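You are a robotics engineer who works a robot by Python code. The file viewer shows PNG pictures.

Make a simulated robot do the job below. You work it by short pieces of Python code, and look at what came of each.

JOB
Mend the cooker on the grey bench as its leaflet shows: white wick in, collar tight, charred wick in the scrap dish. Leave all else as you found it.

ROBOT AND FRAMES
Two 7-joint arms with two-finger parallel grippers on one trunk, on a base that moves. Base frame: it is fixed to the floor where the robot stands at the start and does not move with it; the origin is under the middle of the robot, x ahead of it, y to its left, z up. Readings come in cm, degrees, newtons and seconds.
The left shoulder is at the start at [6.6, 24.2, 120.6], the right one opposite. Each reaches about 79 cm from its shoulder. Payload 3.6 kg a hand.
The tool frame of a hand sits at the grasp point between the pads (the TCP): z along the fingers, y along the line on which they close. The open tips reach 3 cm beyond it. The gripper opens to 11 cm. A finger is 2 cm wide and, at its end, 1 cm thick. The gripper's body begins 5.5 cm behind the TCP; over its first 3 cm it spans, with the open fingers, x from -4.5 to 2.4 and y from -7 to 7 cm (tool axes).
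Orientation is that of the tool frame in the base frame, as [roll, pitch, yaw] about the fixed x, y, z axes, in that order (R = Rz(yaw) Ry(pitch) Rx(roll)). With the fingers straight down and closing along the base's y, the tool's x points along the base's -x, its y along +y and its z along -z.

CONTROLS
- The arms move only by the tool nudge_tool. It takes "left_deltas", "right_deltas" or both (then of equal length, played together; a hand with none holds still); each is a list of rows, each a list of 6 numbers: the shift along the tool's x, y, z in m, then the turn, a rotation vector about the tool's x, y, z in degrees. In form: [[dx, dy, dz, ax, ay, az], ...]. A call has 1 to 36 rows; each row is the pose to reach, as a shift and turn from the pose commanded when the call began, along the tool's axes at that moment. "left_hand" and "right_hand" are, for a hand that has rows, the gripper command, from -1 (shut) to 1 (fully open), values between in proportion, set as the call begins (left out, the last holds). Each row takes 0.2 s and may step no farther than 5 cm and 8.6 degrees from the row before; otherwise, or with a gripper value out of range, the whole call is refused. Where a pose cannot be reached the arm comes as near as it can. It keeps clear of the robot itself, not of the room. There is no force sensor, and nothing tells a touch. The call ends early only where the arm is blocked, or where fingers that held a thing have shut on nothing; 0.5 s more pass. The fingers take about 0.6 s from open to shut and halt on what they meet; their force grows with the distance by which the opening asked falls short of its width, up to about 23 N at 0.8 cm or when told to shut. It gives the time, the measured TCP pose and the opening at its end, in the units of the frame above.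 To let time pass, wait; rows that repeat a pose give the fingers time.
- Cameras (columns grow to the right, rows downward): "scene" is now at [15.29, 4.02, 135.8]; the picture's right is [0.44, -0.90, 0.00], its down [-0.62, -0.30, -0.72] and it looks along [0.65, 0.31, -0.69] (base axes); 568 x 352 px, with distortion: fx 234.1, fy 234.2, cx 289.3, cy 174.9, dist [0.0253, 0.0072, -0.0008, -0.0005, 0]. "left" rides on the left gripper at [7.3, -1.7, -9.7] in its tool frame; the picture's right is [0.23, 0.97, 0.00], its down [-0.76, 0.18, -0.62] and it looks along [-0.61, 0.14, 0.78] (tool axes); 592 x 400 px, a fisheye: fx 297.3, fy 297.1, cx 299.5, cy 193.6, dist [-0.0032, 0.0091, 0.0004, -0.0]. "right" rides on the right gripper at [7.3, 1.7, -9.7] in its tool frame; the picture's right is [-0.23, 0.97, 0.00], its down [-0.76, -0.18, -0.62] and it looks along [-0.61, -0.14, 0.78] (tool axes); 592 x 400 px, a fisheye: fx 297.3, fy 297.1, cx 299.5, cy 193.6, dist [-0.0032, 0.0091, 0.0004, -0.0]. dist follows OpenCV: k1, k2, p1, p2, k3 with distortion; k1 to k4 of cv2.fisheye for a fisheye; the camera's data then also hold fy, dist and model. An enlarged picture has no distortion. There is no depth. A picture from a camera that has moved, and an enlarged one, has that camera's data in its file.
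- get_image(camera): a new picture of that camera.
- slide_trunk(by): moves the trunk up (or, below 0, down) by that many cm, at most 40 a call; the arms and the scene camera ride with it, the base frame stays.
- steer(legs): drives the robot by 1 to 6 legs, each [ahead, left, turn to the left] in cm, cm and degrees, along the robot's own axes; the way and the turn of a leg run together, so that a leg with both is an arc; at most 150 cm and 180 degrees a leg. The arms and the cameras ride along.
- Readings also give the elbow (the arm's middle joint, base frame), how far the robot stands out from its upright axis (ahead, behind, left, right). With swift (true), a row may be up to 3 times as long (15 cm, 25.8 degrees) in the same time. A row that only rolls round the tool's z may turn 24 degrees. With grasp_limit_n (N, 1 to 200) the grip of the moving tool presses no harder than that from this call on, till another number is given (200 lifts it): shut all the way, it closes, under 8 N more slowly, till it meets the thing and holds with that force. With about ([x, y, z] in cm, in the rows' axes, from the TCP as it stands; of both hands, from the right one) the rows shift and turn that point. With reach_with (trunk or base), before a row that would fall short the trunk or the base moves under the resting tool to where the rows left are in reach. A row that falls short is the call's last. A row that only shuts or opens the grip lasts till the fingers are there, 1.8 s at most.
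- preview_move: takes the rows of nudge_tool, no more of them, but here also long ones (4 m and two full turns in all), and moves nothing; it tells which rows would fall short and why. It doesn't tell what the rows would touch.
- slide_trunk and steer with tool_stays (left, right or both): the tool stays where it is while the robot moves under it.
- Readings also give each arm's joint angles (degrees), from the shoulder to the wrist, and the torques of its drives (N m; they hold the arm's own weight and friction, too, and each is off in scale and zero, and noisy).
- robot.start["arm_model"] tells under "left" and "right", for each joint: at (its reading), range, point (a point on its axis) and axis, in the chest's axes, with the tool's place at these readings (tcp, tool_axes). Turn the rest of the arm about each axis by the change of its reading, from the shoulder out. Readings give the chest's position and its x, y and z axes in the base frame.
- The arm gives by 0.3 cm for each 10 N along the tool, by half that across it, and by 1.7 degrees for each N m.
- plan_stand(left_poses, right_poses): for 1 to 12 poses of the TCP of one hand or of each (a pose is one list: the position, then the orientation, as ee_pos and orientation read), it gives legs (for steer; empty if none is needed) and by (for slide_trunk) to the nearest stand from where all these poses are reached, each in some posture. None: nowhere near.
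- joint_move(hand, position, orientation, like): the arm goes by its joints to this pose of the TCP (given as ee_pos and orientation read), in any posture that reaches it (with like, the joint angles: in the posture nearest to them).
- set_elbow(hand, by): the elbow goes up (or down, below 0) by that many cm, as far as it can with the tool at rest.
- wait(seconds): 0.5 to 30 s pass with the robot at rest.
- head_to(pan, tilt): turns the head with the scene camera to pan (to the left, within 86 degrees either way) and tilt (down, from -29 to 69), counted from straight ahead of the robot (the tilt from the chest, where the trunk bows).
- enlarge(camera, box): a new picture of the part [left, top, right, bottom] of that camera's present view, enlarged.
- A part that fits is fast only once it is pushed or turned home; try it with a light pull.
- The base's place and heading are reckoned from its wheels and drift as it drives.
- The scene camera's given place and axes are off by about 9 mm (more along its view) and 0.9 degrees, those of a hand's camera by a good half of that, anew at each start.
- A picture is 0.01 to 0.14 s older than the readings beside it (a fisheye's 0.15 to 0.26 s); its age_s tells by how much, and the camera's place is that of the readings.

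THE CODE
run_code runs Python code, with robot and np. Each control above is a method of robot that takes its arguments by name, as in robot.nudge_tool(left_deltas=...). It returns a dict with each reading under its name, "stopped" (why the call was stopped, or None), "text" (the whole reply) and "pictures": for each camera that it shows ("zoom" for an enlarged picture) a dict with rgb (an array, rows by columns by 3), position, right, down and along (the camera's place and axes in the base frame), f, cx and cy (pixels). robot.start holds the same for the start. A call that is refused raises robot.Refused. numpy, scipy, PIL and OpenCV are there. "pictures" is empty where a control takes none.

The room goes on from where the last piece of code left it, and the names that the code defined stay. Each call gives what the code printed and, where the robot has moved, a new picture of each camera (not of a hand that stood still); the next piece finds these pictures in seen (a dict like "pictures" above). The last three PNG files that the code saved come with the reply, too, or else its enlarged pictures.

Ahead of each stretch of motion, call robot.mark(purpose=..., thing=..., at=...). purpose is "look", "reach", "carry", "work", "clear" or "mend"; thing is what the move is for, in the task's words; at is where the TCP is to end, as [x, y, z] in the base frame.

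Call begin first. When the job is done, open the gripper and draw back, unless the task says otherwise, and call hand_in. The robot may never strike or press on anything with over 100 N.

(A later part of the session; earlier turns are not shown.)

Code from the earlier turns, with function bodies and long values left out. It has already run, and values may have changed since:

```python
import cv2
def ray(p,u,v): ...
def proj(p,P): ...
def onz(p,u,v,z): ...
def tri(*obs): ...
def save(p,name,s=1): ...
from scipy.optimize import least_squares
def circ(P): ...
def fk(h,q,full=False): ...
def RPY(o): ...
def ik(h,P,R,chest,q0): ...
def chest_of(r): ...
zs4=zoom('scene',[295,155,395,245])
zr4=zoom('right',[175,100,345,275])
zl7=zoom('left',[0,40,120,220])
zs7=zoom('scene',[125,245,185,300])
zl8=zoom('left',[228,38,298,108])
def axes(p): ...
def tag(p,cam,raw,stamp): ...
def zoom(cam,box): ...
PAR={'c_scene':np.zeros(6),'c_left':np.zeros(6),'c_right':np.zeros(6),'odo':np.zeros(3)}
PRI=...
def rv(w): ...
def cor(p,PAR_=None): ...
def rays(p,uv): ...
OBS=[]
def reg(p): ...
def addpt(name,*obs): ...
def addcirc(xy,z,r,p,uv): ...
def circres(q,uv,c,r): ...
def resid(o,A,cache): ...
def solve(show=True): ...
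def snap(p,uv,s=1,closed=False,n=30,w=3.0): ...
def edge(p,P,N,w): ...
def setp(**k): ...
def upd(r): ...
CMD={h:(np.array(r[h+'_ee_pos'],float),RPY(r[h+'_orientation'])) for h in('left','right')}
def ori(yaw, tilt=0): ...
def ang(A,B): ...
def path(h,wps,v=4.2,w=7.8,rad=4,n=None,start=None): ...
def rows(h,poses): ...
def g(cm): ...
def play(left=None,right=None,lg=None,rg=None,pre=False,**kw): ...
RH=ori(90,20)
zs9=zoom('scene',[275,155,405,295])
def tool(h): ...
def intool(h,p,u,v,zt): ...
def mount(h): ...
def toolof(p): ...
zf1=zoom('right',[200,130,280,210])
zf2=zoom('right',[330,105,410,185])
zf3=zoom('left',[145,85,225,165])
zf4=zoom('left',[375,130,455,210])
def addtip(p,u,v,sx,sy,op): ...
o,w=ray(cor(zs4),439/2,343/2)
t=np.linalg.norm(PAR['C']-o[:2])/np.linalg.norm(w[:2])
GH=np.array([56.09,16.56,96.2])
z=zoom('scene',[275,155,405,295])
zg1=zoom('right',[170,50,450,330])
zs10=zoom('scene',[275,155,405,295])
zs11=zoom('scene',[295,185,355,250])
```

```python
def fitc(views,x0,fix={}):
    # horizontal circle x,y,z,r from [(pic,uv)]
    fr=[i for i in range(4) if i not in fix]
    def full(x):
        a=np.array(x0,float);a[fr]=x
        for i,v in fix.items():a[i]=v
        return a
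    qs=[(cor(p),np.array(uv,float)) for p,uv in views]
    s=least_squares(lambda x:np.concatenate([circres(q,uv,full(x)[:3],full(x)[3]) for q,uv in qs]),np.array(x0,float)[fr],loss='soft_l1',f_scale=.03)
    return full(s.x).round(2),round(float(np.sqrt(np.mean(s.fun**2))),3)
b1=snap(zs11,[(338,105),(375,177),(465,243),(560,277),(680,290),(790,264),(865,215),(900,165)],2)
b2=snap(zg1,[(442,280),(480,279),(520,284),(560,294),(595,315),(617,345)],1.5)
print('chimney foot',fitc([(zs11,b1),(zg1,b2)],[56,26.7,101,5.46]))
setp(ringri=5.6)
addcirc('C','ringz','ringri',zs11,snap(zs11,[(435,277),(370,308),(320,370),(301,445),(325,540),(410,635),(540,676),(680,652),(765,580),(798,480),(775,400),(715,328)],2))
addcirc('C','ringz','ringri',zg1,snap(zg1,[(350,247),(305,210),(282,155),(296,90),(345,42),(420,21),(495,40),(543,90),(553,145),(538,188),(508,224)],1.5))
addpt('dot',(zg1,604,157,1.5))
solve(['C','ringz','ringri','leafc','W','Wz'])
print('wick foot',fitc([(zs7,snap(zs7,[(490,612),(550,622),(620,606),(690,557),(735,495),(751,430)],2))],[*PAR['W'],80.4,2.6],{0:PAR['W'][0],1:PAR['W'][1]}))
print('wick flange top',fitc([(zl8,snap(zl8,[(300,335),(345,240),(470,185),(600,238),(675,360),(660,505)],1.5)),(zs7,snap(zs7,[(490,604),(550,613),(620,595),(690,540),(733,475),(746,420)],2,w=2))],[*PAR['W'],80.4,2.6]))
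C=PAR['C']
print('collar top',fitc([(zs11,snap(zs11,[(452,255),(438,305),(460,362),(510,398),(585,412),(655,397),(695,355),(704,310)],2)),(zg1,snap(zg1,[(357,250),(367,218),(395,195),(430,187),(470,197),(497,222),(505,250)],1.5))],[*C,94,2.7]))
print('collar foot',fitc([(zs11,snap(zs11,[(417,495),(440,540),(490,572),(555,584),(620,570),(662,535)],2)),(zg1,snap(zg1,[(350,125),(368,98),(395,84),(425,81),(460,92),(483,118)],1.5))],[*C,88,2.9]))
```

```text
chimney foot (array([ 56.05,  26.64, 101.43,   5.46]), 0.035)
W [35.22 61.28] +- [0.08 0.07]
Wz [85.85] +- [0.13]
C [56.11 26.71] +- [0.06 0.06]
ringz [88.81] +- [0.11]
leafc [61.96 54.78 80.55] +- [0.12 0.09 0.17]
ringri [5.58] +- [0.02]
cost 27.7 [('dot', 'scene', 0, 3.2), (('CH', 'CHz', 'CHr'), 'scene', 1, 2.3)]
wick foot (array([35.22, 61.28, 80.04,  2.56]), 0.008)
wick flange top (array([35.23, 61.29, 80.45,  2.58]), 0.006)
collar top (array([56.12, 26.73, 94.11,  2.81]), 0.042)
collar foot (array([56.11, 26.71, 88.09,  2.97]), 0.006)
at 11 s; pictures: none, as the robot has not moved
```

```python
RP=ori(62,20);PARK=np.array([47.8,8.9,88.2])+rv([0,0,-28])@[0,-10.15,0]
RL=ori(-48)
pr=path('right',[(PARK+[0,0,19],RP),(PARK+[0,0,1.0],RP)],v=4,rad=5)
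pr+=[(PARK+[0,0,.4],RP),(PARK,RP)]
pl=path('left',[([C[0]-3,C[1]+6,111],RL),([C[0],C[1],106],RL)],n=len(pr))
play(left=pl,right=pr,pre=True)
for a,b in zip(pr,pl): print(a[0].round(1),b[0].round(1))
print('neighbour',tri((cor(zs4),440,13.5),(cor(zl7),447/1.5,873/1.5)))
```

```text
14 rows: right hand would fall short: row 7, 8, 9, 10 (row 7: joint 4 at its end (1 is at the shoulder); short by 2.0 cm and 2.0 degrees; another posture of the arm reaches the last pose; with reach_with the robot looks for a place from which the rows are in reach)
[ 55.2  15.4 109.5] [ 30.4  62.9 113.8]
[ 53.4  13.1 109.2] [ 32.2  60.5 113.6]
[ 51.   10.1 108.7] [ 34.6  57.4 113.3]
[ 48.6   7.  108.3] [ 36.9  54.3 113. ]
[ 46.2   4.  107.8] [ 39.3  51.1 112.7]
[ 44.3   1.6 106.7] [ 41.6  48.  112.4]
[ 43.3   0.3 104.3] [ 44.   44.9 112.1]
[ 4.300e+01 -1.000e-01  1.008e+02] [ 46.4  41.7 111.8]
[43.  -0.1 96.9] [ 48.7  38.6 111.6]
[43.  -0.1 93.1] [ 51.   35.5 111.2]
[43.  -0.1 90.5] [ 53.1  32.4 110.2]
[43.  -0.1 89.2] [ 54.7  29.5 108.3]
[43.  -0.1 88.6] [ 55.6  27.7 106.8]
[43.  -0.1 88.2] [ 56.1  26.7 106. ]
neighbour (array([102.16,  10.31,  79.47]), [0.15, 0.15])
at 11 s; pictures: scene
```

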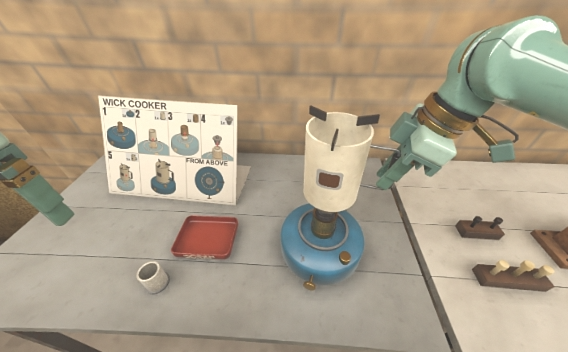

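```python
RP=RH;PARK=np.array([48.2,9.0-10.15,88.2])
pr=path('right',[(PARK+[0,0,19],RP),(PARK+[0,0,1.0],RP)],v=4,rad=5)
pr+=[(PARK+[0,0,.4],RP),(PARK,RP)]
pl=path('left',[([C[0]-3,C[1]+6,111],RL),([C[0],C[1],106],RL)],n=len(pr))
play(left=pl,right=pr,pre=True)
```

```text
14 rows: every row is in reach
at 11 s; pictures: scene
```

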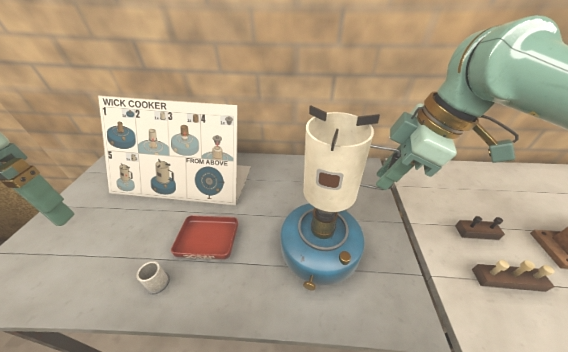

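```python
robot.mark(purpose='carry',thing='chimney',at=PARK.round(1).tolist())
r=play(left=pl,right=pr,lg=4.5)
zl12=zoom('left',[200,60,400,260]);save(zl12,'a.png',1.5);print(toolof(zl12)[0])
zs12=zoom('scene',[298,180,358,245]);save(zs12,'b.png',2)
zs13=zoom('scene',[330,215,490,330]);save(zs13,'c.png',2)
```

```text
left t 14.8 pos [ 56.23  26.74 105.95] err [ 0.12  0.03 -0.05 -0.22 -0.2  -0.  ] open 4.53 
   q [91.2, -3.4, -70.8, 66.9, 125.1, -132.8, 55.0] 
   tq [17.41, -0.75, 6.4, 1.39, -0.02, 0.0, -0.03]
right t 14.8 pos [48.22 -1.22 88.28] err [ 0.02 -0.07  0.08  1.    0.    0.1 ] open 1.77 
   q [60.9, 79.0, -79.5, 121.1, 101.3, -64.2, -20.8] 
   tq [6.73, 6.43, 6.4, 2.16, 0.17, -0.03, -0.01]
[ 56.01007635  26.66608359 106.10769776]
at 15 s; pictures: scene, right, left, a.png, b.png, c.png
```

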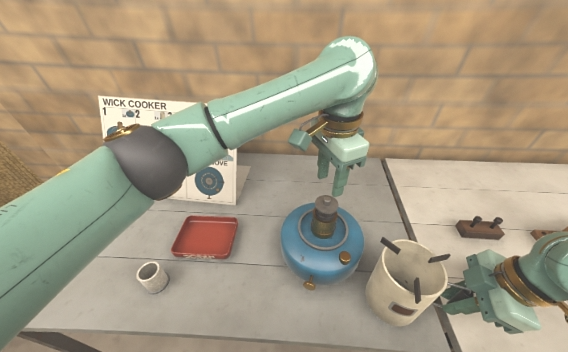

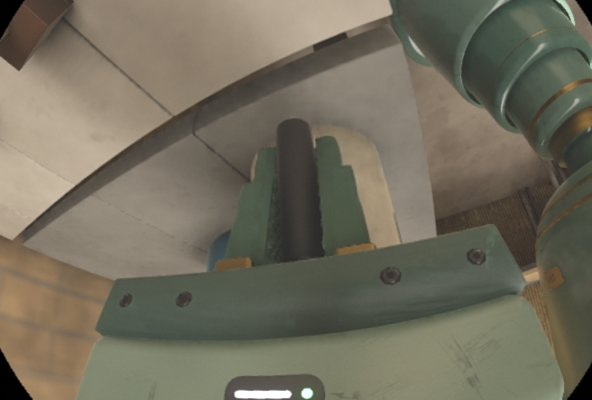

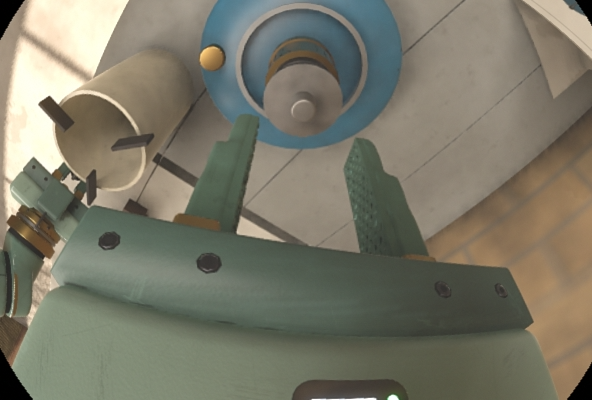

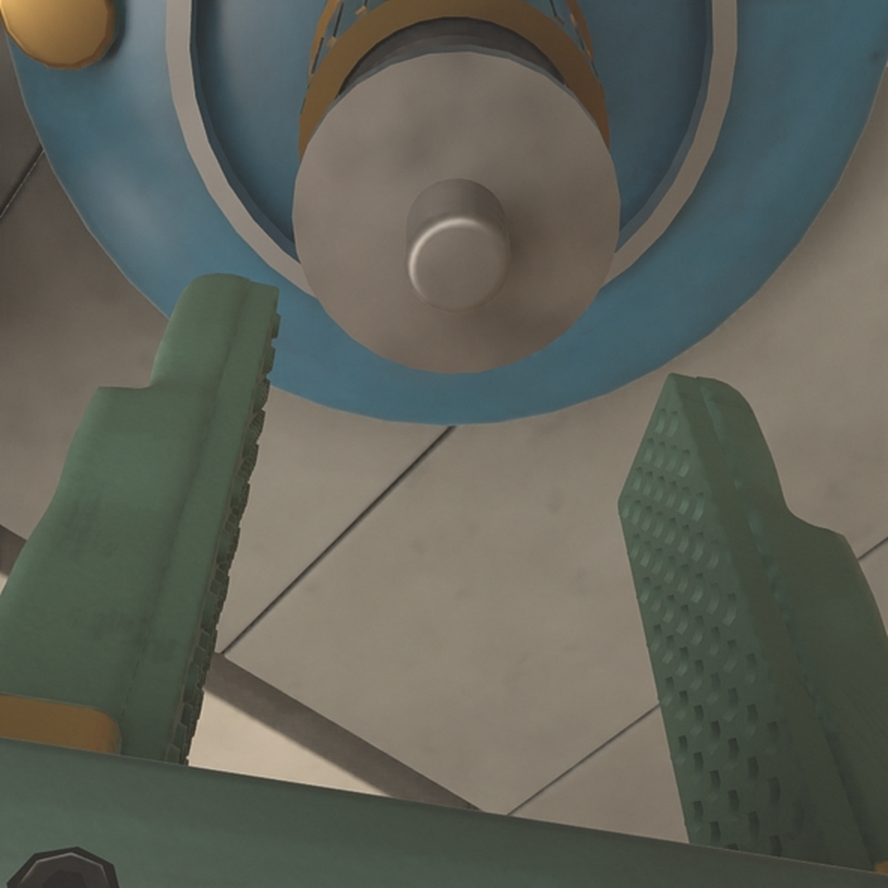

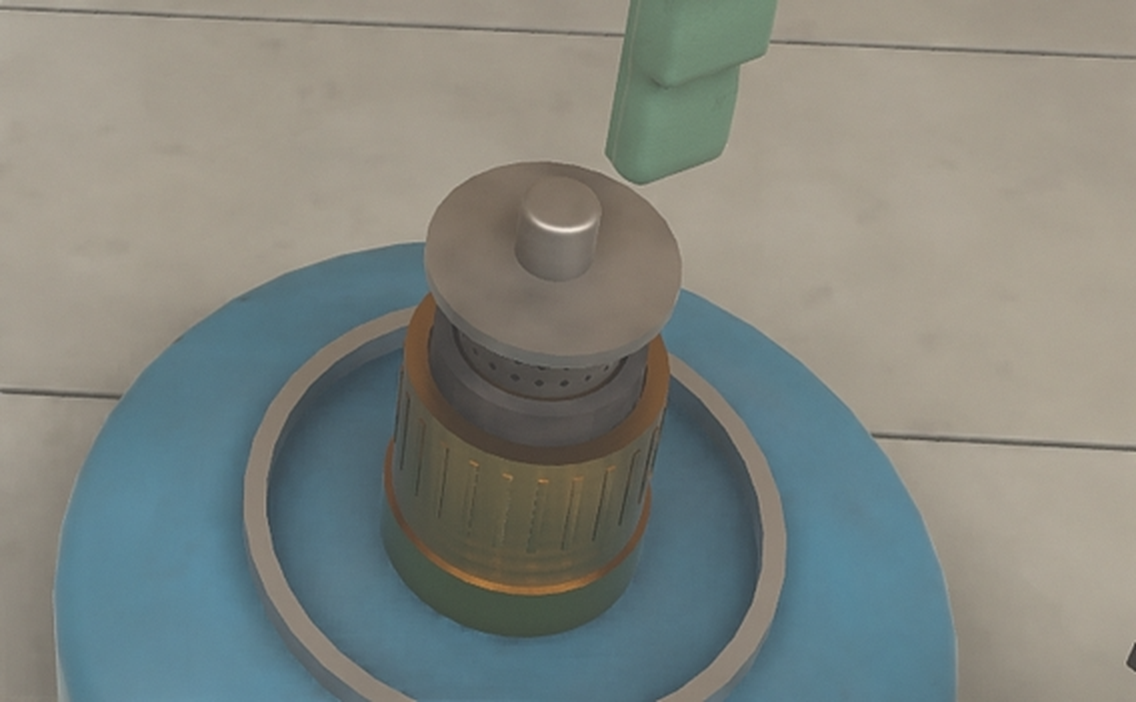

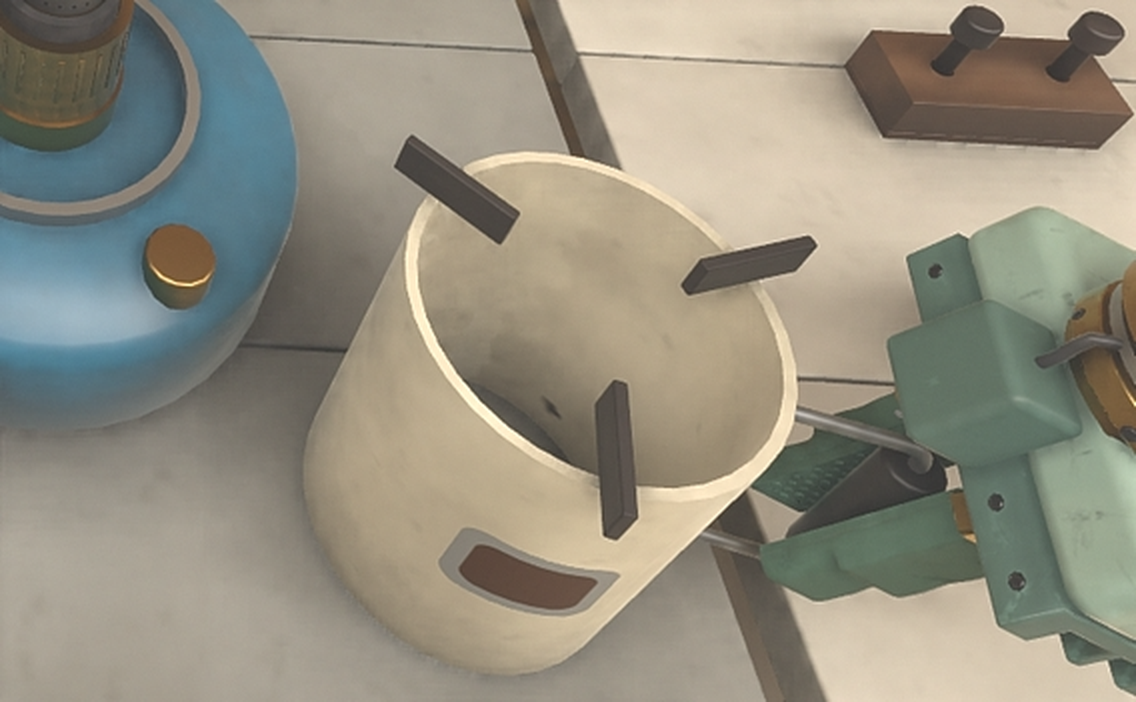

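```python
zl13=zoom('left',[225,0,385,150]);save(zl13,'a.png',1.5)
def autoc(p,c,r,a0=0,a1=360,n=30,w=3):
    q=cor(p);t=np.radians(np.linspace(a0,a1,n,endpoint=(a1-a0)<360))
    f=lambda t:proj(q,np.array(c)+r*np.c_[np.cos(t),np.sin(t),0*t])
    P=f(t);T=f(t+.01)-f(t-.01);N=np.c_[T[:,1],-T[:,0]];N/=np.linalg.norm(N,axis=1)[:,None]
    h_,w_=p['rgb'].shape[:2];ok=(P[:,0]>w+1)&(P[:,0]<w_-w-2)&(P[:,1]>w+1)&(P[:,1]<h_-w-2)
    return edge(p,P[ok],N[ok],w)
def draw(p,name,circles=(),pts=(),s=1.5):
    im=cv2.resize(np.ascontiguousarray(p['rgb']).astype(np.uint8),None,fx=s,fy=s,interpolation=cv2.INTER_CUBIC);q=cor(p);t=np.linspace(0,2*np.pi,90)
    for c,r in circles:
        for u,v in proj(q,np.array(c)+r*np.c_[np.cos(t),np.sin(t),0*t]): cv2.circle(im,(int(round((u+.5)*s-.5)),int(round((v+.5)*s-.5))),1,(255,0,0),-1)
    for uv in pts:
        for u,v in uv: cv2.circle(im,(int(round((u+.5)*s-.5)),int(round((v+.5)*s-.5))),2,(0,255,0),-1)
    save(im,name)
d1=snap(zl12,[(292,215),(325,100),(455,51),(575,95),(621,215),(580,315),(455,373),(330,315)],1.5,True)
d2=snap(zs12,[(425,255),(455,187),(545,161),(640,192),(682,268),(645,333),(560,356),(465,322)],2,True,w=2)
setp(SP=C,SPz=97.5,SPr=2.5)
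addcirc('SP','SPz','SPr',zl12,d1);addcirc('SP','SPz','SPr',zs12,d2)
e=autoc(zl13,[*C,PAR['ringz'][0]],PAR['ringri'][0],-5,290,w=4)
addcirc('C','ringz','ringri',zl13,e)
addtip(zl12,279/1.5,287/1.5,1,-1,4.52);addtip(zl12,668/1.5,372/1.5,1,1,4.52);addtip(zl12,617/1.5,504/1.5,-1,1,4.52)
solve(['c_left','c_right','c_scene','C','ringz','ringri','leafc','W','Wz','SP','SPz','SPr'])
C=PAR['C']
print('knob top',tri((cor(zl12),459/1.5,263/1.5),(cor(zs12),561/2,204/2)))
draw(zl13,'a.png',[([*C,PAR['ringz'][0]],PAR['ringri'][0])],[e])
```

```text
c_scene [ 0.08 -0.37 -0.53  0.09 -0.11 -0.39] +- [0.13 0.15 0.14 0.15 0.12 0.09]
c_left [-0.3   0.27  0.29 -0.36  0.32  0.06] +- [0.03 0.07 0.09 0.14 0.12 0.08]
c_right [-0.07 -0.19 -0.66  0.16  0.08 -0.2 ] +- [0.04 0.07 0.1  0.14 0.11 0.09]
W [35.2  61.27] +- [0.08 0.06]
Wz [85.87] +- [0.12]
C [56.09 26.68] +- [0.05 0.05]
ringz [88.83] +- [0.11]
leafc [61.96 54.76 80.57] +- [0.12 0.09 0.16]
ringri [5.59] +- [0.02]
SP [56.03 26.7 ] +- [0.08 0.06]
SPz [97.49] +- [0.18]
SPr [2.6] +- [0.02]
cost 30.9 [('dot', 'scene', 0, 3.3), (('CH', 'CHz', 'CHr'), 'scene', 1, 2.2)]
knob top (array([56.08, 26.71, 98.94]), [0.02, 0.02])
at 15 s; pictures: a.png
```

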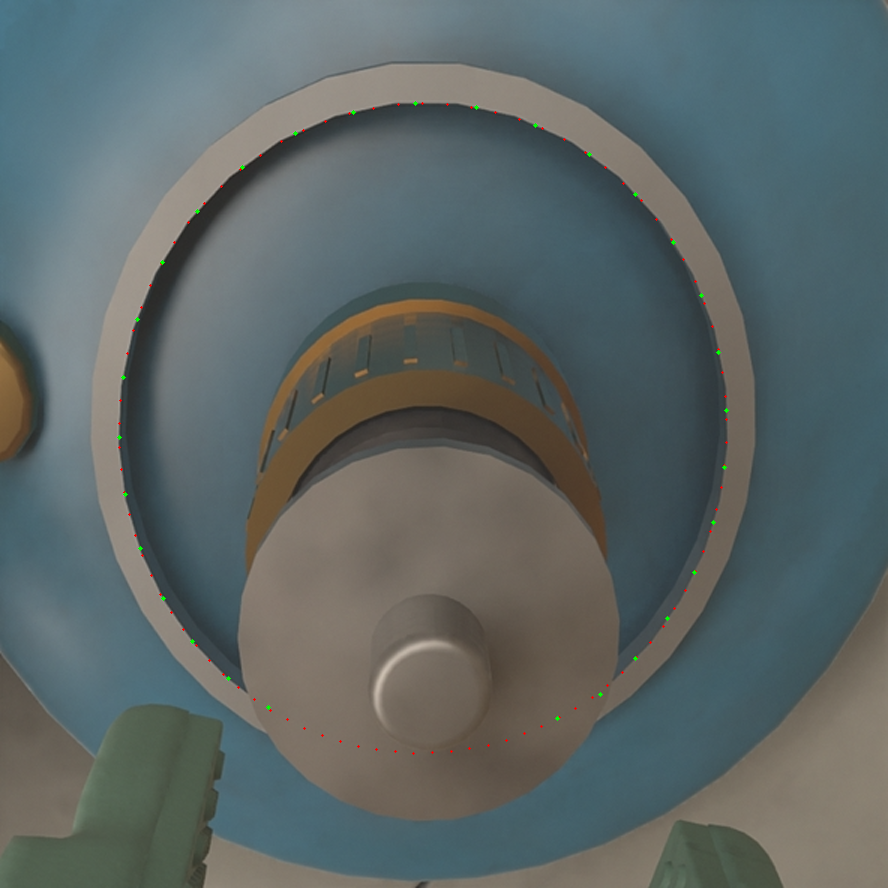

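```python
GS=np.array([56.07,26.70,100.75])
robot.mark(purpose='clear',thing='chimney',at=[48.8,-3.0,103.0])
r=play(right=[CMD['right']],rg=5)
robot.mark(purpose='reach',thing='flame spreader of the cooker',at=GS.round(1).tolist())
pr=path('right',[(PARK-RH[:,2]*8,RH),([48.8,-3.0,103],ori(85,10))])
pl=path('left',[(GS,RL)],n=len(pr))
r=play(left=pl,right=pr,lg=3.2,rg=8)
z=zoom('left',[200,60,400,260]);save(z,'a.png',1.5);print(toolof(z)[0])
r=play(left=[CMD['left']],lg=0)
zl14=zoom('left',[200,60,400,260]);save(zl14,'b.png',1.5);print(toolof(zl14)[0])
zs14=zoom('scene',[298,180,358,245]);save(zs14,'c.png',2)
```

```text
right t 15.6 pos [48.25 -1.13 88.08] err [ 0.05  0.02 -0.12 -0.1  -0.    0.1 ] open 5.0 
   q [61.1, 78.6, -79.6, 121.3, 100.6, -65.3, -19.4] 
   tq [7.54, 6.3, 6.87, 1.97, 0.17, 0.19, 0.1]
left t 17.3 pos [ 55.91  26.86 100.82] err [-0.16  0.16  0.07 -0.22 -0.2  -0.  ] open 3.21 
   q [83.7, -3.2, -70.0, 68.1, 115.8, -129.6, 51.8] 
   tq [16.75, -1.46, 6.13, 2.33, -0.02, 0.04, 0.0]
right t 17.3 pos [ 48.9   -3.05 102.88] err [ 0.1  -0.05 -0.12 -0.01 -0.1  -0.12] open 7.97 
   q [78.6, 81.1, -67.5, 128.4, 126.6, -103.4, 7.5] 
   tq [7.14, 3.16, 6.96, 0.22, 0.18, 0.13, -0.02]
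[ 55.94006631  26.82457252 100.94390579]
left t 18.2 pos [ 55.91  26.85 100.82] err [-0.16  0.15  0.07 -0.22 -0.06 -0.  ] open 1.47 
   q [83.7, -3.2, -70.0, 68.0, 115.9, -129.6, 51.8] 
   tq [17.23, -1.71, 6.23, 2.24, -0.04, 0.02, -0.03]
[ 55.94311817  26.80568024 100.93898825]
at 18 s; pictures: scene, right, left, a.png, b.png, c.png
```

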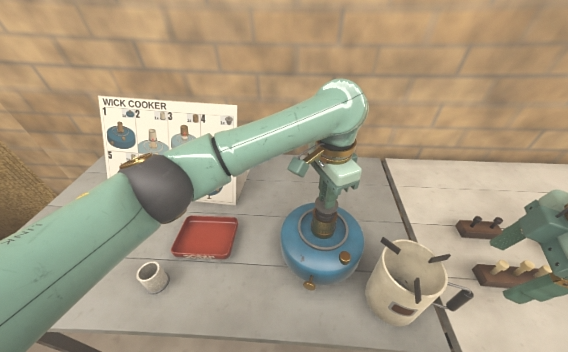

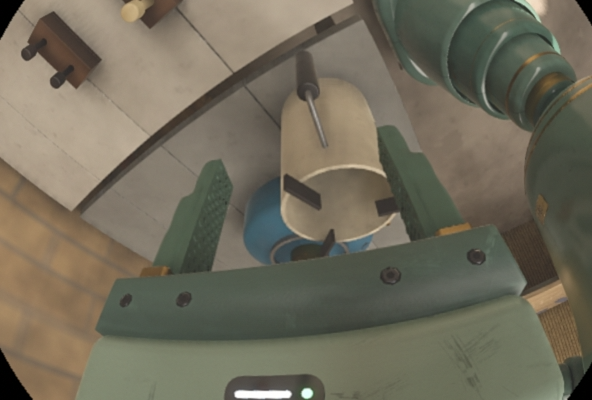

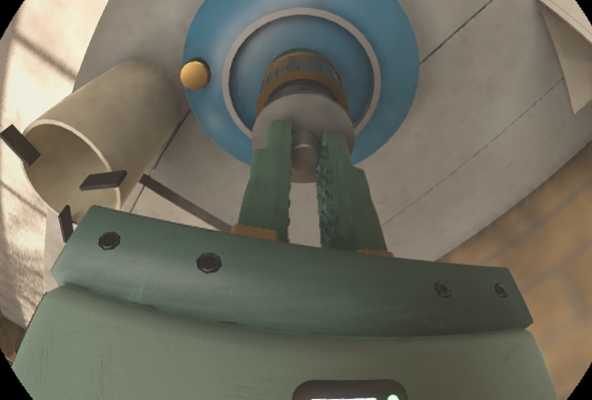

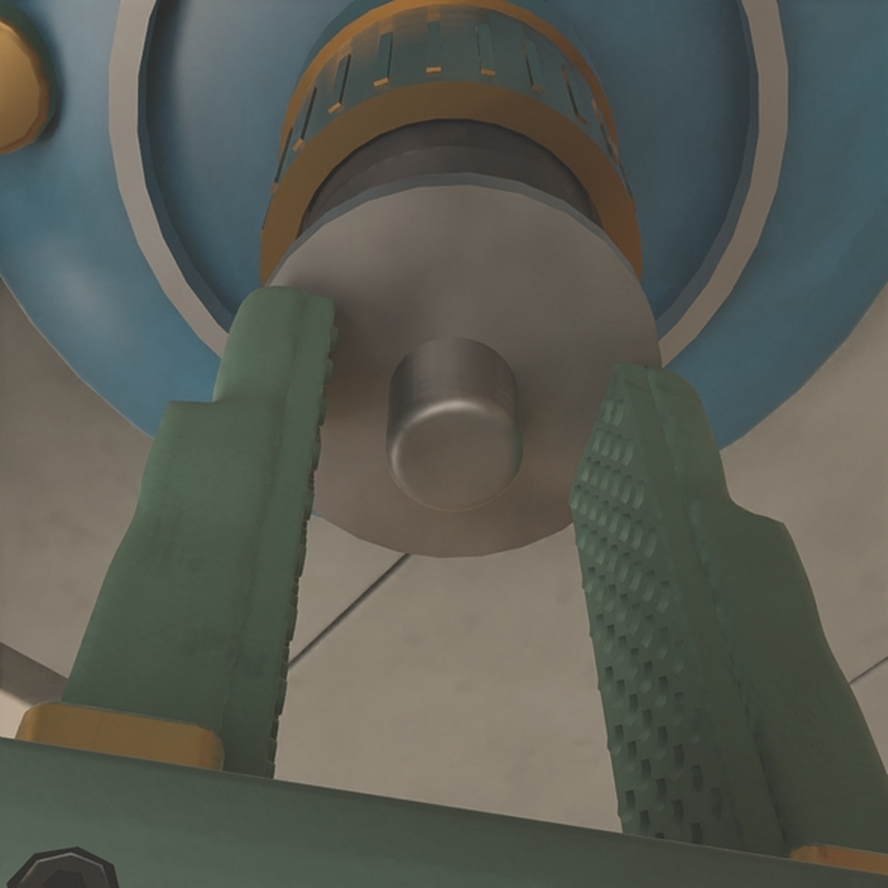

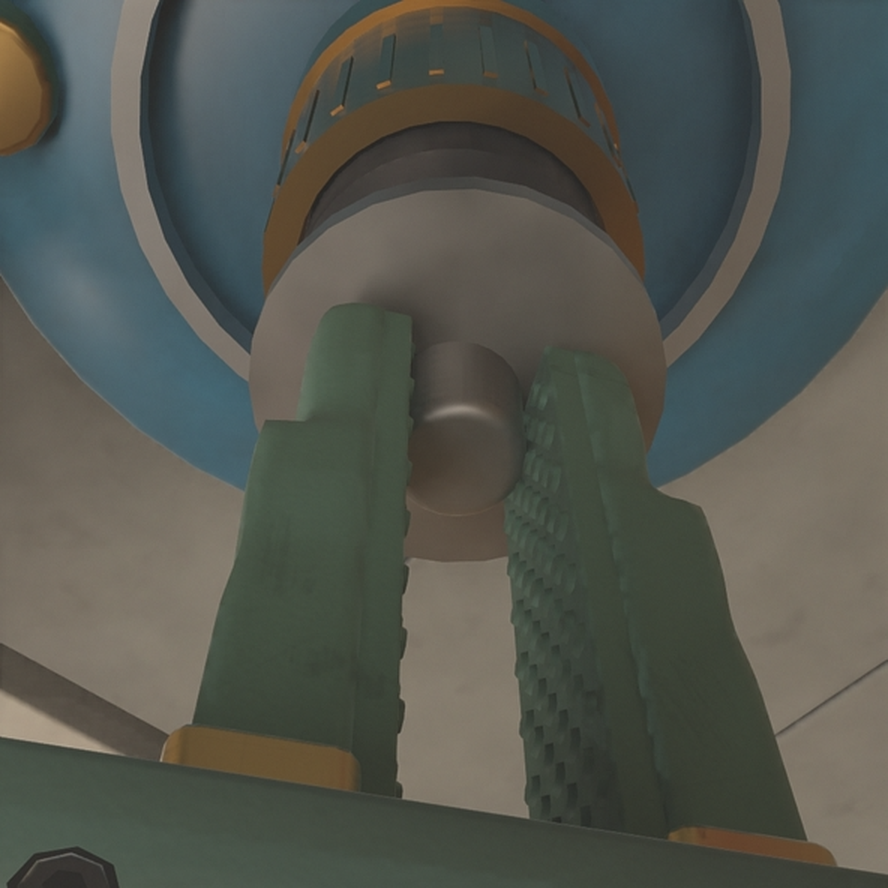

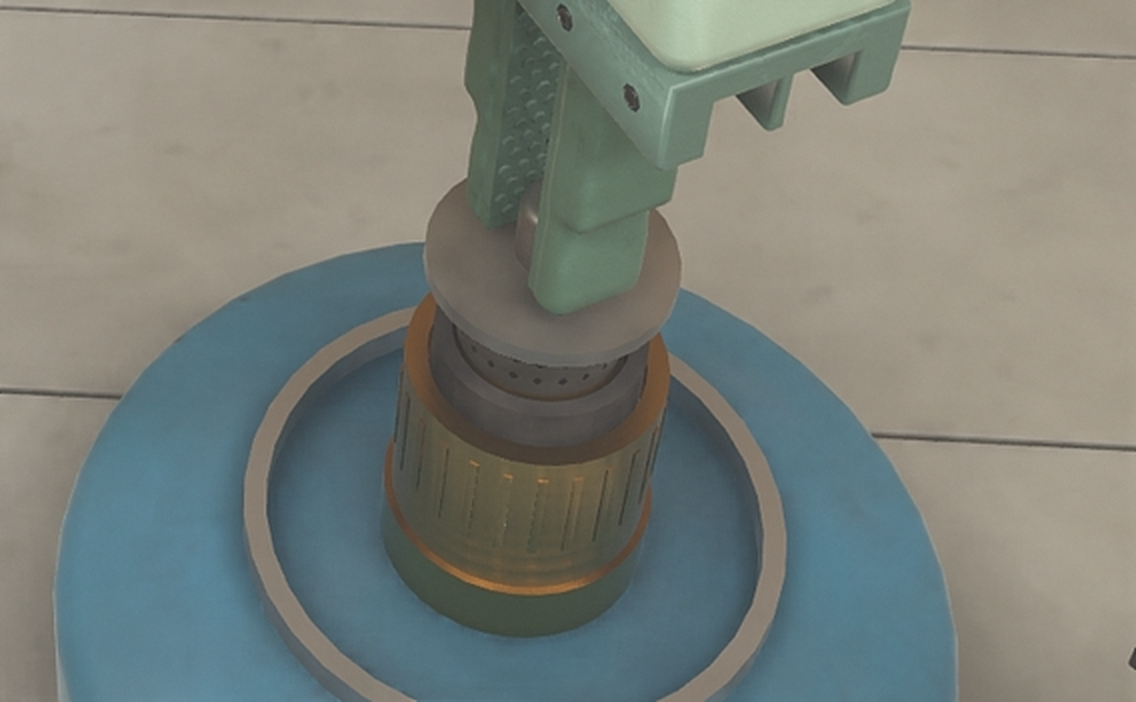

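```python
robot.mark(purpose='carry',thing='flame spreader',at=[39.0,42.0,87.8])
r=play(left=path('left',[(GS+[0,0,6],RL)],v=2))
zl15=zoom('left',[200,60,400,260]);save(zl15,'a.png',1.5);print(toolof(zl15)[0])
zs15=zoom('scene',[298,165,358,235]);save(zs15,'b.png',2)
```

```text
left t 19.4 pos [ 56.09  26.72 106.7 ] err [ 0.02  0.02 -0.05 -0.15 -0.13 -0.  ] open 1.47 
   q [92.1, -3.3, -70.9, 67.2, 126.6, -133.5, 55.8] 
   tq [16.69, -1.37, 6.24, 1.2, -0.01, -0.01, -0.02]
[ 55.82483045  26.6313074  106.89286483]
at 19 s; pictures: scene, left, a.png, b.png
```

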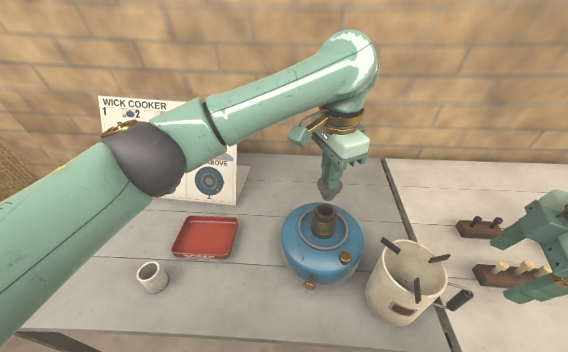

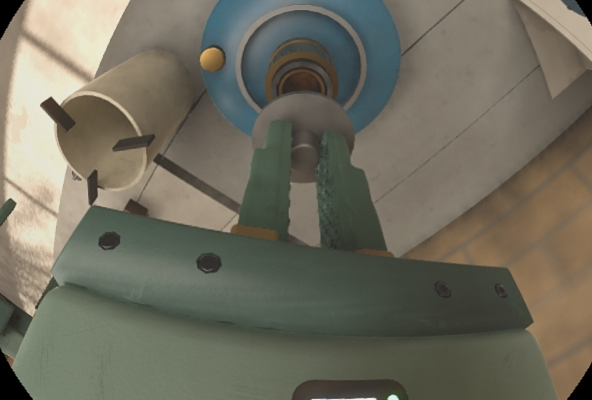

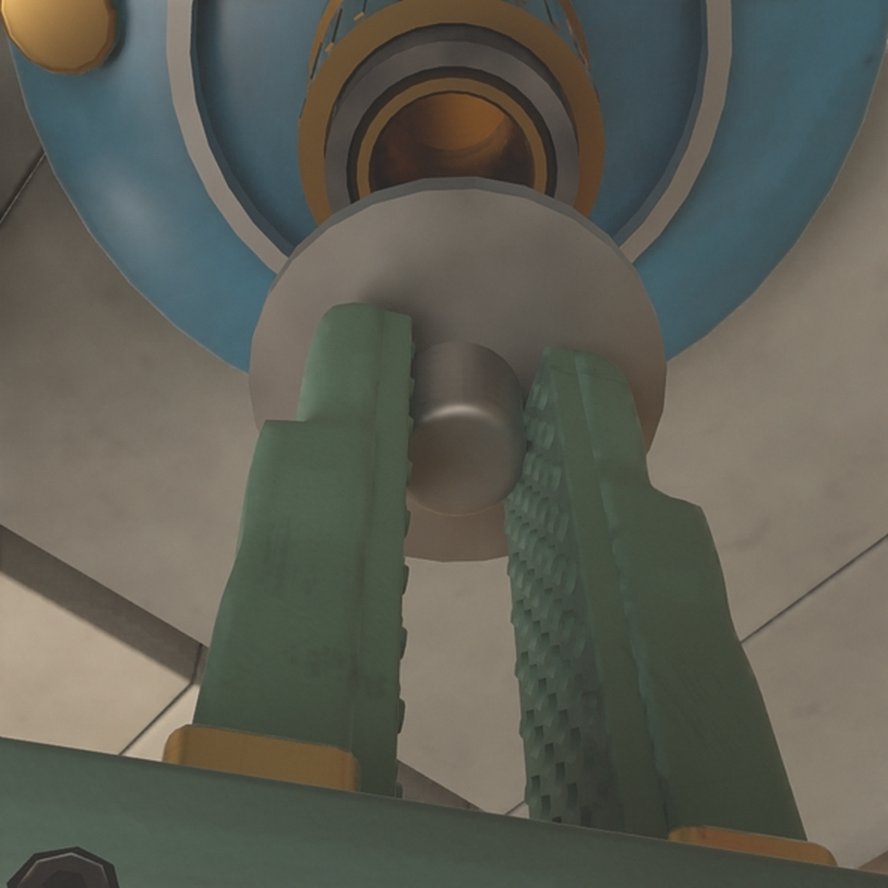

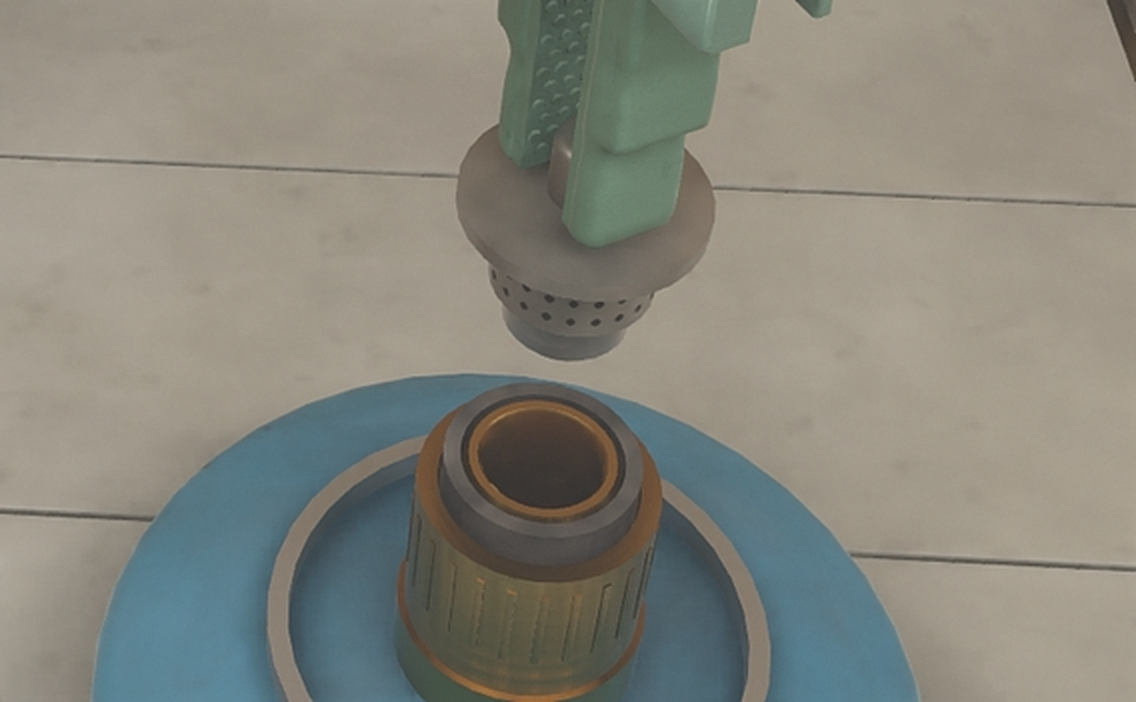

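```python
d=fitc([(zs15,snap(zs15,[(495,126),(465,155),(456,195),(490,262),(590,291),(680,266),(716,205),(690,152)],2,w=2)),(zl15,snap(zl15,[(255,420),(250,365),(300,245),(460,190),(600,235),(666,365),(650,460)],1.5))],[56,26.7,103.5,2.6]);print('disc',d)
sp=fitc([(zs15,snap(zs15,[(503,315),(515,338),(540,355),(570,360),(600,355),(622,338)],2))],[56,26.7,99,1.3],{0:d[0][0],1:d[0][1]});print('spigot foot',sp)
print('body foot',fitc([(zs15,snap(zs15,[(489,278),(503,307),(535,330),(575,337),(615,331),(648,305)],2,w=2))],[56,26.7,101,1.7],{0:d[0][0],1:d[0][1]}))
t1=snap(zs15,[(468,452),(490,412),(540,400),(595,418),(619,465),(595,510),(545,522),(490,502)],2,True,w=2)
t2=snap(zl15,[(358,195),(362,140),(395,95),(450,78),(505,95),(541,140),(548,185)],1.5,w=2)
print('tube top outer',fitc([(zs15,t1),(zl15,t2)],[56,26.7,95,1.7]))
w1=snap(zs15,[(459,450),(484,406),(540,392),(602,412),(627,465),(600,511),(545,524),(484,503)],2,True,w=1.5)
w2=snap(zl15,[(347,200),(352,138),(390,85),(450,66),(512,85),(550,138),(556,190)],1.5,w=2)
print('wick top inner',fitc([(zs15,w1),(zl15,w2)],[56,26.7,95,1.85]))
c1=snap(zs15,[(440,420),(418,460),(428,522),(475,567),(545,582),(620,563),(660,505),(648,450)],2,w=2)
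c2=snap(zl15,[(315,215),(298,150),(320,65),(380,12),(520,10),(585,65),(604,150),(592,208)],1.5,w=2)
print('collar top',fitc([(zs15,c1),(zl15,c2[c2[:,1]>3])],[56,26.7,94,2.8]))
zs16=zoom('scene',[120,180,380,340]);save(zs16,'a.png',2)
```

```text
disc (array([ 55.8 ,  26.65, 103.59,   2.55]), 0.093)
spigot foot (array([ 55.8 ,  26.65, 100.17,   1.39]), 0.046)
body foot (array([ 55.8 ,  26.65, 101.31,   1.77]), 0.049)
tube top outer (array([55.99, 26.53, 95.13,  1.66]), 0.113)
wick top inner (array([55.93, 26.58, 95.31,  1.82]), 0.09)
collar top (array([55.8 , 26.67, 94.48,  2.77]), 0.092)
at 19 s; pictures: a.png
```

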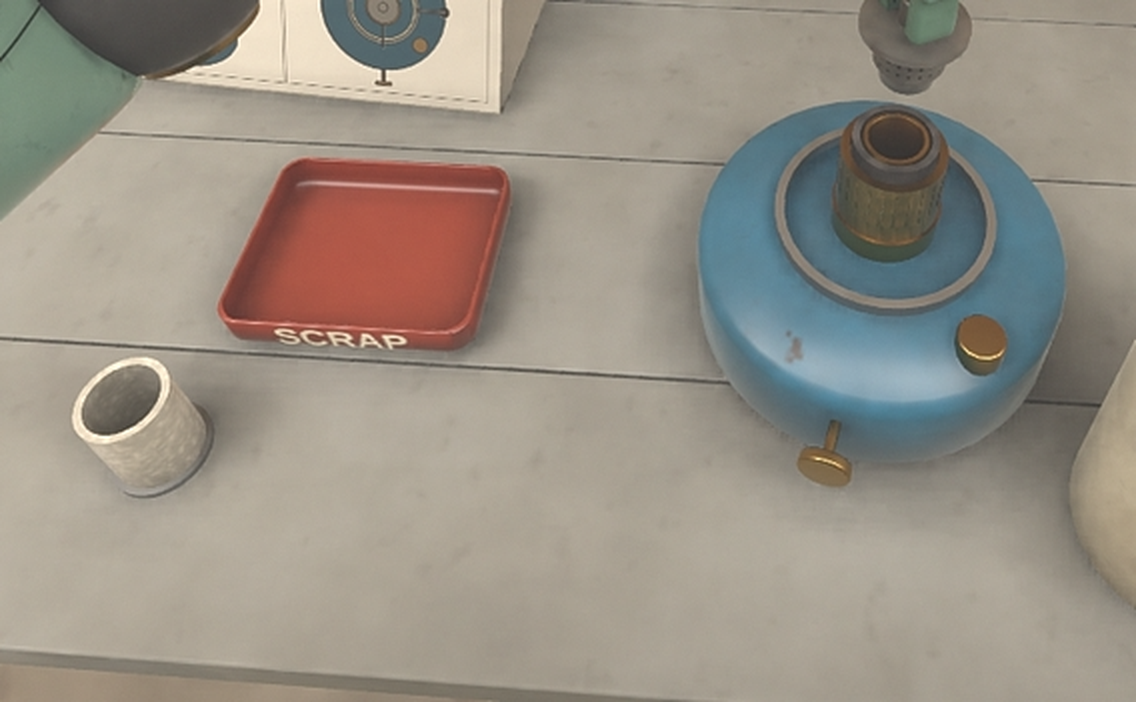

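```python
for p in (zs4,zs9,zs11,zs12,zs14,zs15): print(p['stamp'],p['position'],p['R0'][:,2])
NS=np.array([.11,.11,.09,.07,.07,.07])
for k in PRI:
    if k.startswith('n_') and 'scene' not in k: PRI[k]=(np.zeros(6),NS)
def reg(p):
    k='n_%s_%s'%(p['cam'],p['stamp'])
    if k not in PAR: PAR[k]=np.zeros(6);PRI[k]=(np.zeros(6),NS if p['cam']!='scene' else NS*.7)
addcirc('C','ringz','ringri',zs15,snap(zs15,[(415,455),(350,490),(305,545),(289,605),(295,660),(315,698)],2,n=15))
addcirc('C','ringz','ringri',zs15,snap(zs15,[(665,505),(705,540),(735,585),(748,635),(746,670),(738,698)],2,n=15))
zl16=zoom('left',[225,0,385,150]);e=autoc(zl16,[*C,PAR['ringz'][0]],PAR['ringri'][0],0,280,w=8)
addcirc('C','ringz','ringri',zl16,e)
setp(Tz=95,Tr=1.66,Kz=94.2,Kr=2.8)
addcirc('C','Tz','Tr',zs15,t1);addcirc('C','Tz','Tr',zl15,t2);addcirc('C','Kz','Kr',zs15,c1);addcirc('C','Kz','Kr',zl15,c2[c2[:,1]>3])
solve(['c_left','c_right','c_scene','C','ringz','ringri','leafc','W','Wz','SP','SPz','SPr','Tz','Tr','Kz','Kr']);C=PAR['C']
print({k:v.round(2) for k,v in PAR.items() if k.startswith('n_')})
d=fitc([(zs15,snap(zs15,[(495,126),(465,155),(456,195),(490,262),(590,291),(680,266),(716,205),(690,152)],2,w=2)),(zl15,snap(zl15,[(255,420),(250,365),(300,245),(460,190),(600,235),(666,365),(650,460)],1.5))],[56,26.7,103.5,2.6]);print('disc',d)
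sp=fitc([(zs15,snap(zs15,[(503,315),(515,338),(540,355),(570,360),(600,355),(622,338)],2))],[56,26.7,99,1.3],{0:d[0][0],1:d[0][1]});print('spigot foot',sp)
q=cor(zs16);print('dish',[onz(q,u/2,v/2,82.4).round(1) for u,v in[(293,158),(508,168),(478,333),(218,315)]],'free',onz(q,560/2,500/2,80.3))
draw(zl16,'a.png',[([*C,PAR['ringz'][0]],PAR['ringri'][0]),([*C,PAR['Tz'][0]],PAR['Tr'][0])],[e])
```

```text
1 [ 21.07  24.55 136.05] [ 0.7086  0.2194 -0.6706]
2 [ 21.07  24.53 136.05] [ 0.7087  0.2194 -0.6705]
5 [ 21.1   24.53 136.05] [ 0.7085  0.2195 -0.6707]
6 [ 21.1   24.49 136.04] [ 0.7086  0.2196 -0.6706]
9 [ 21.1   24.49 136.05] [ 0.7086  0.2196 -0.6706]
10 [ 21.1   24.49 136.05] [ 0.7086  0.2196 -0.6706]
c_scene [ 0.2  -0.49 -0.5   0.02 -0.12 -0.29] +- [0.12 0.15 0.15 0.15 0.12 0.09]
c_left [-0.21  0.21  0.27 -0.59  0.01  0.01] +- [0.04 0.07 0.09 0.14 0.12 0.09]
c_right [-0.07 -0.21 -0.7   0.07  0.07 -0.12] +- [0.04 0.07 0.1  0.15 0.13 0.1 ]
W [35.27 61.17] +- [0.09 0.09]
Wz [85.99] +- [0.14]
C [56.05 26.59] +- [0.06 0.06]
ringz [88.99] +- [0.12]
leafc [61.96 54.6  80.78] +- [0.13 0.1  0.18]
ringri [5.57] +- [0.02]
SP [55.99 26.66] +- [0.09 0.07]
SPz [97.6] +- [0.19]
SPr [2.59] +- [0.02]
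Tz [95.11] +- [0.12]
Tr [1.7] +- [0.01]
Kz [94.32] +- [0.12]
Kr [2.81] +- [0.01]
cost 64.7 [('dot', 'scene', 0, 3.4), (('CH', 'CHz', 'CHr'), 'scene', 1, 2.3), (('C', 'ringz', 'ringri'), 'left', 10, 6.1), (('C', 'Tz', 'Tr'), 'scene', 10, 3.9), (('C', 'Tz', 'Tr'), 'left', 10, 2.2)]
{'n_left_1': array([ 0.03, -0.03, -0.08,  0.02,  0.01, -0.  ]), 'n_scene_1': array([ 0.01,  0.01, -0.02, -0.01, -0.01, -0.  ]), 'n_right_1': array([ 0.05, -0.1 ,  0.07, -0.  , -0.03,  0.  ]), 'n_left_0': array([-0.04,  0.11,  0.05,  0.04,  0.03, -0.01]), 'n_scene_0': array([-0.02, -0.01,  0.01, -0.01,  0.  ,  0.01]), 'n_right_0': array([ 0.09, -0.07, -0.  , -0.02, -0.  , -0.02]), 'n_right_2': array([-0.1 , -0.  ,  0.04,  0.01,  0.01,  0.01]), 'n_scene_2': array([-0.  ,  0.01, -0.  ,  0.  , -0.  ,  0.  ]), 'n_scene_5': array([ 0.01, -0.01,  0.  , -0.01, -0.01, -0.01]), 'n_right_5': array([-0.06, -0.04, -0.02, -0.02,  0.01,  0.02]), 'n_left_6': array([ 0.  , -0.  ,  0.04,  0.  , -0.  ,  0.  ]), 'n_scene_6': array([-0.01,  0.02, -0.  ,  0.01,  0.  ,  0.01]), 'n_scene_10': array([ 0.02, -0.03,  0.01,  0.01,  0.01, -0.01]), 'n_left_10': array([ 0.02,  0.18, -0.14, -0.05, -0.  ,  0.01])}
disc (array([ 55.94,  26.68, 103.47,   2.62]), 0.049)
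spigot foot (array([ 55.94,  26.68, 100.03,   1.31]), 0.034)
dish [array([53.1, 64.8, 82.4]), array([56.6, 50.9, 82.4]), array([45.5, 47.2, 82.4]), array([42. , 62.1, 82.4])] free [39.28926515 39.53288787 80.3       ]
at 19 s; pictures: a.png
```

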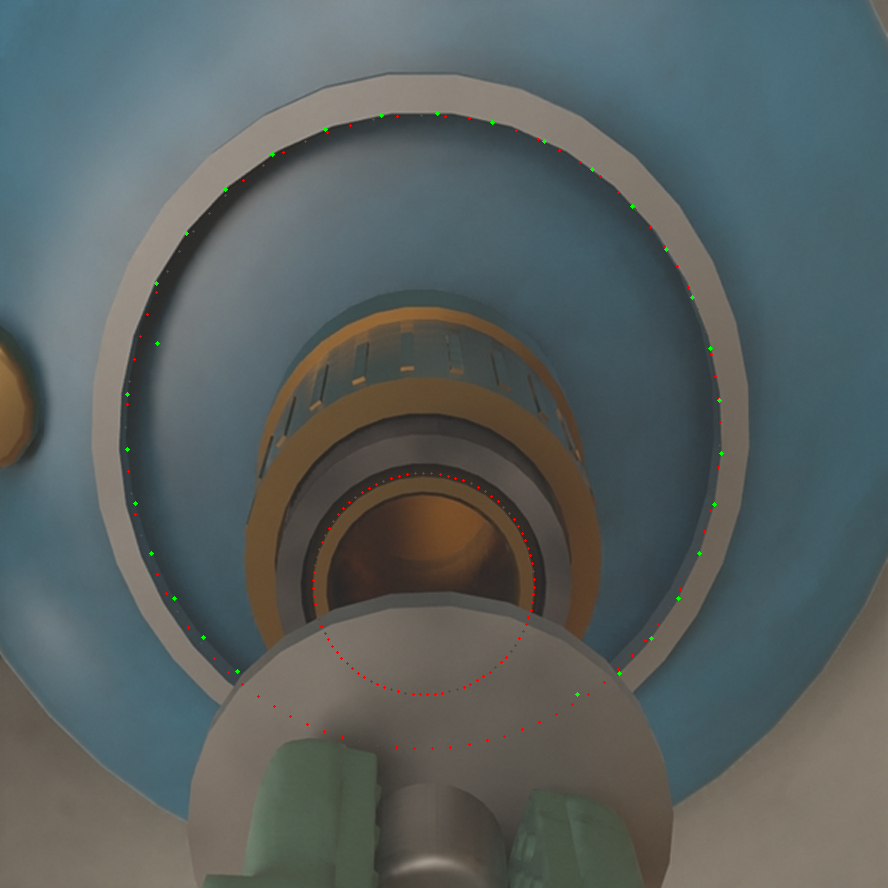

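```python
for o in OBS:
    if o[0]=='ci' and o[1][0] in('C','SP'):
        z=PAR[o[1][1]][0];print(o[1],o[2]['cam'],o[2]['stamp'],fitc([(o[2],o[3])],[*C,z,PAR[o[1][2]][0]],{2:z}))
draw(zs15,'a.png',[([*C,PAR['ringz'][0]],PAR['ringri'][0]),([*C,PAR['Tz'][0]],PAR['Tr'][0]),([*C,PAR['Kz'][0]],PAR['Kr'][0])],[t1,c1],s=2.5)
print({k:v for k,v in zs15.items() if k!='rgb'});print({k:v for k,v in zl15.items() if k!='rgb'})
```

```text
('C', 'ringz', 'ringr') right 1 (array([56.06, 26.59, 88.99,  6.06]), 0.014)
('C', 'ringz', 'ringr') scene 1 (array([56.05, 26.62, 88.99,  6.08]), 0.011)
('C', 'ringz', 'ringr') left 1 (array([56.07, 26.56, 88.99,  6.08]), 0.009)
('C', 'ringz', 'ringr') right 2 (array([56.19, 26.69, 88.99,  6.2 ]), 0.008)
('C', 'ringz', 'ringr') right 2 (array([56.05, 26.58, 88.99,  6.04]), 0.009)
('C', 'ringz', 'ringri') scene 5 (array([56.05, 26.59, 88.99,  5.56]), 0.009)
('C', 'ringz', 'ringri') right 5 (array([56.05, 26.58, 88.99,  5.56]), 0.007)
('SP', 'SPz', 'SPr') left 6 (array([55.99, 26.66, 97.6 ,  2.59]), 0.022)
('SP', 'SPz', 'SPr') scene 6 (array([55.99, 26.66, 97.6 ,  2.59]), 0.017)
('C', 'ringz', 'ringri') left 6 (array([56.04, 26.59, 88.99,  5.56]), 0.012)
('C', 'ringz', 'ringri') scene 10 (array([56.06, 26.55, 88.99,  5.6 ]), 0.006)
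('C', 'ringz', 'ringri') scene 10 (array([56.08, 26.56, 88.99,  5.54]), 0.004)
('C', 'ringz', 'ringri') left 10 (array([56.03, 26.64, 88.99,  5.56]), 0.072)
('C', 'Tz', 'Tr') scene 10 (array([56.02, 26.6 , 95.11,  1.74]), 0.045)
('C', 'Tz', 'Tr') left 10 (array([56.09, 26.55, 95.11,  1.71]), 0.002)
('C', 'Kz', 'Kr') scene 10 (array([56.02, 26.6 , 94.32,  2.79]), 0.013)
('C', 'Kz', 'Kr') left 10 (array([56.05, 26.57, 94.32,  2.83]), 0.009)
{'position': array([ 21.1 ,  24.49, 136.05]), 'right': array([ 2.958e-01, -9.552e-01, -3.000e-04]), 'down': array([-0.6406, -0.1982, -0.7418]), 'along': array([ 0.7086,  0.2196, -0.6706]), 'f': 1175.4, 'cx': 90.0, 'cy': 49.7, 'age_s': 0.025, 'cam': 'scene', 'R0': array([[ 2.958e-01, -6.406e-01,  7.086e-01],
       [-9.552e-01, -1.982e-01,  2.196e-01],
       [-3.000e-04, -7.418e-01, -6.706e-01]]), 'stamp': 10}
{'position': array([ 49.66,  30.95, 116.55]), 'right': array([ 0.5715,  0.8206, -0.0023]), 'down': array([ 0.641 , -0.4446,  0.6257]), 'along': array([ 0.5124, -0.3591, -0.78  ]), 'f': 785.4, 'cx': 294.2, 'cy': 400.7, 'age_s': 0.258, 'cam': 'left', 'R0': array([[ 0.5715,  0.641 ,  0.5124],
       [ 0.8206, -0.4446, -0.3591],
       [-0.0023,  0.6257, -0.78  ]]), 'stamp': 10}
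at 19 s; pictures: a.png
```

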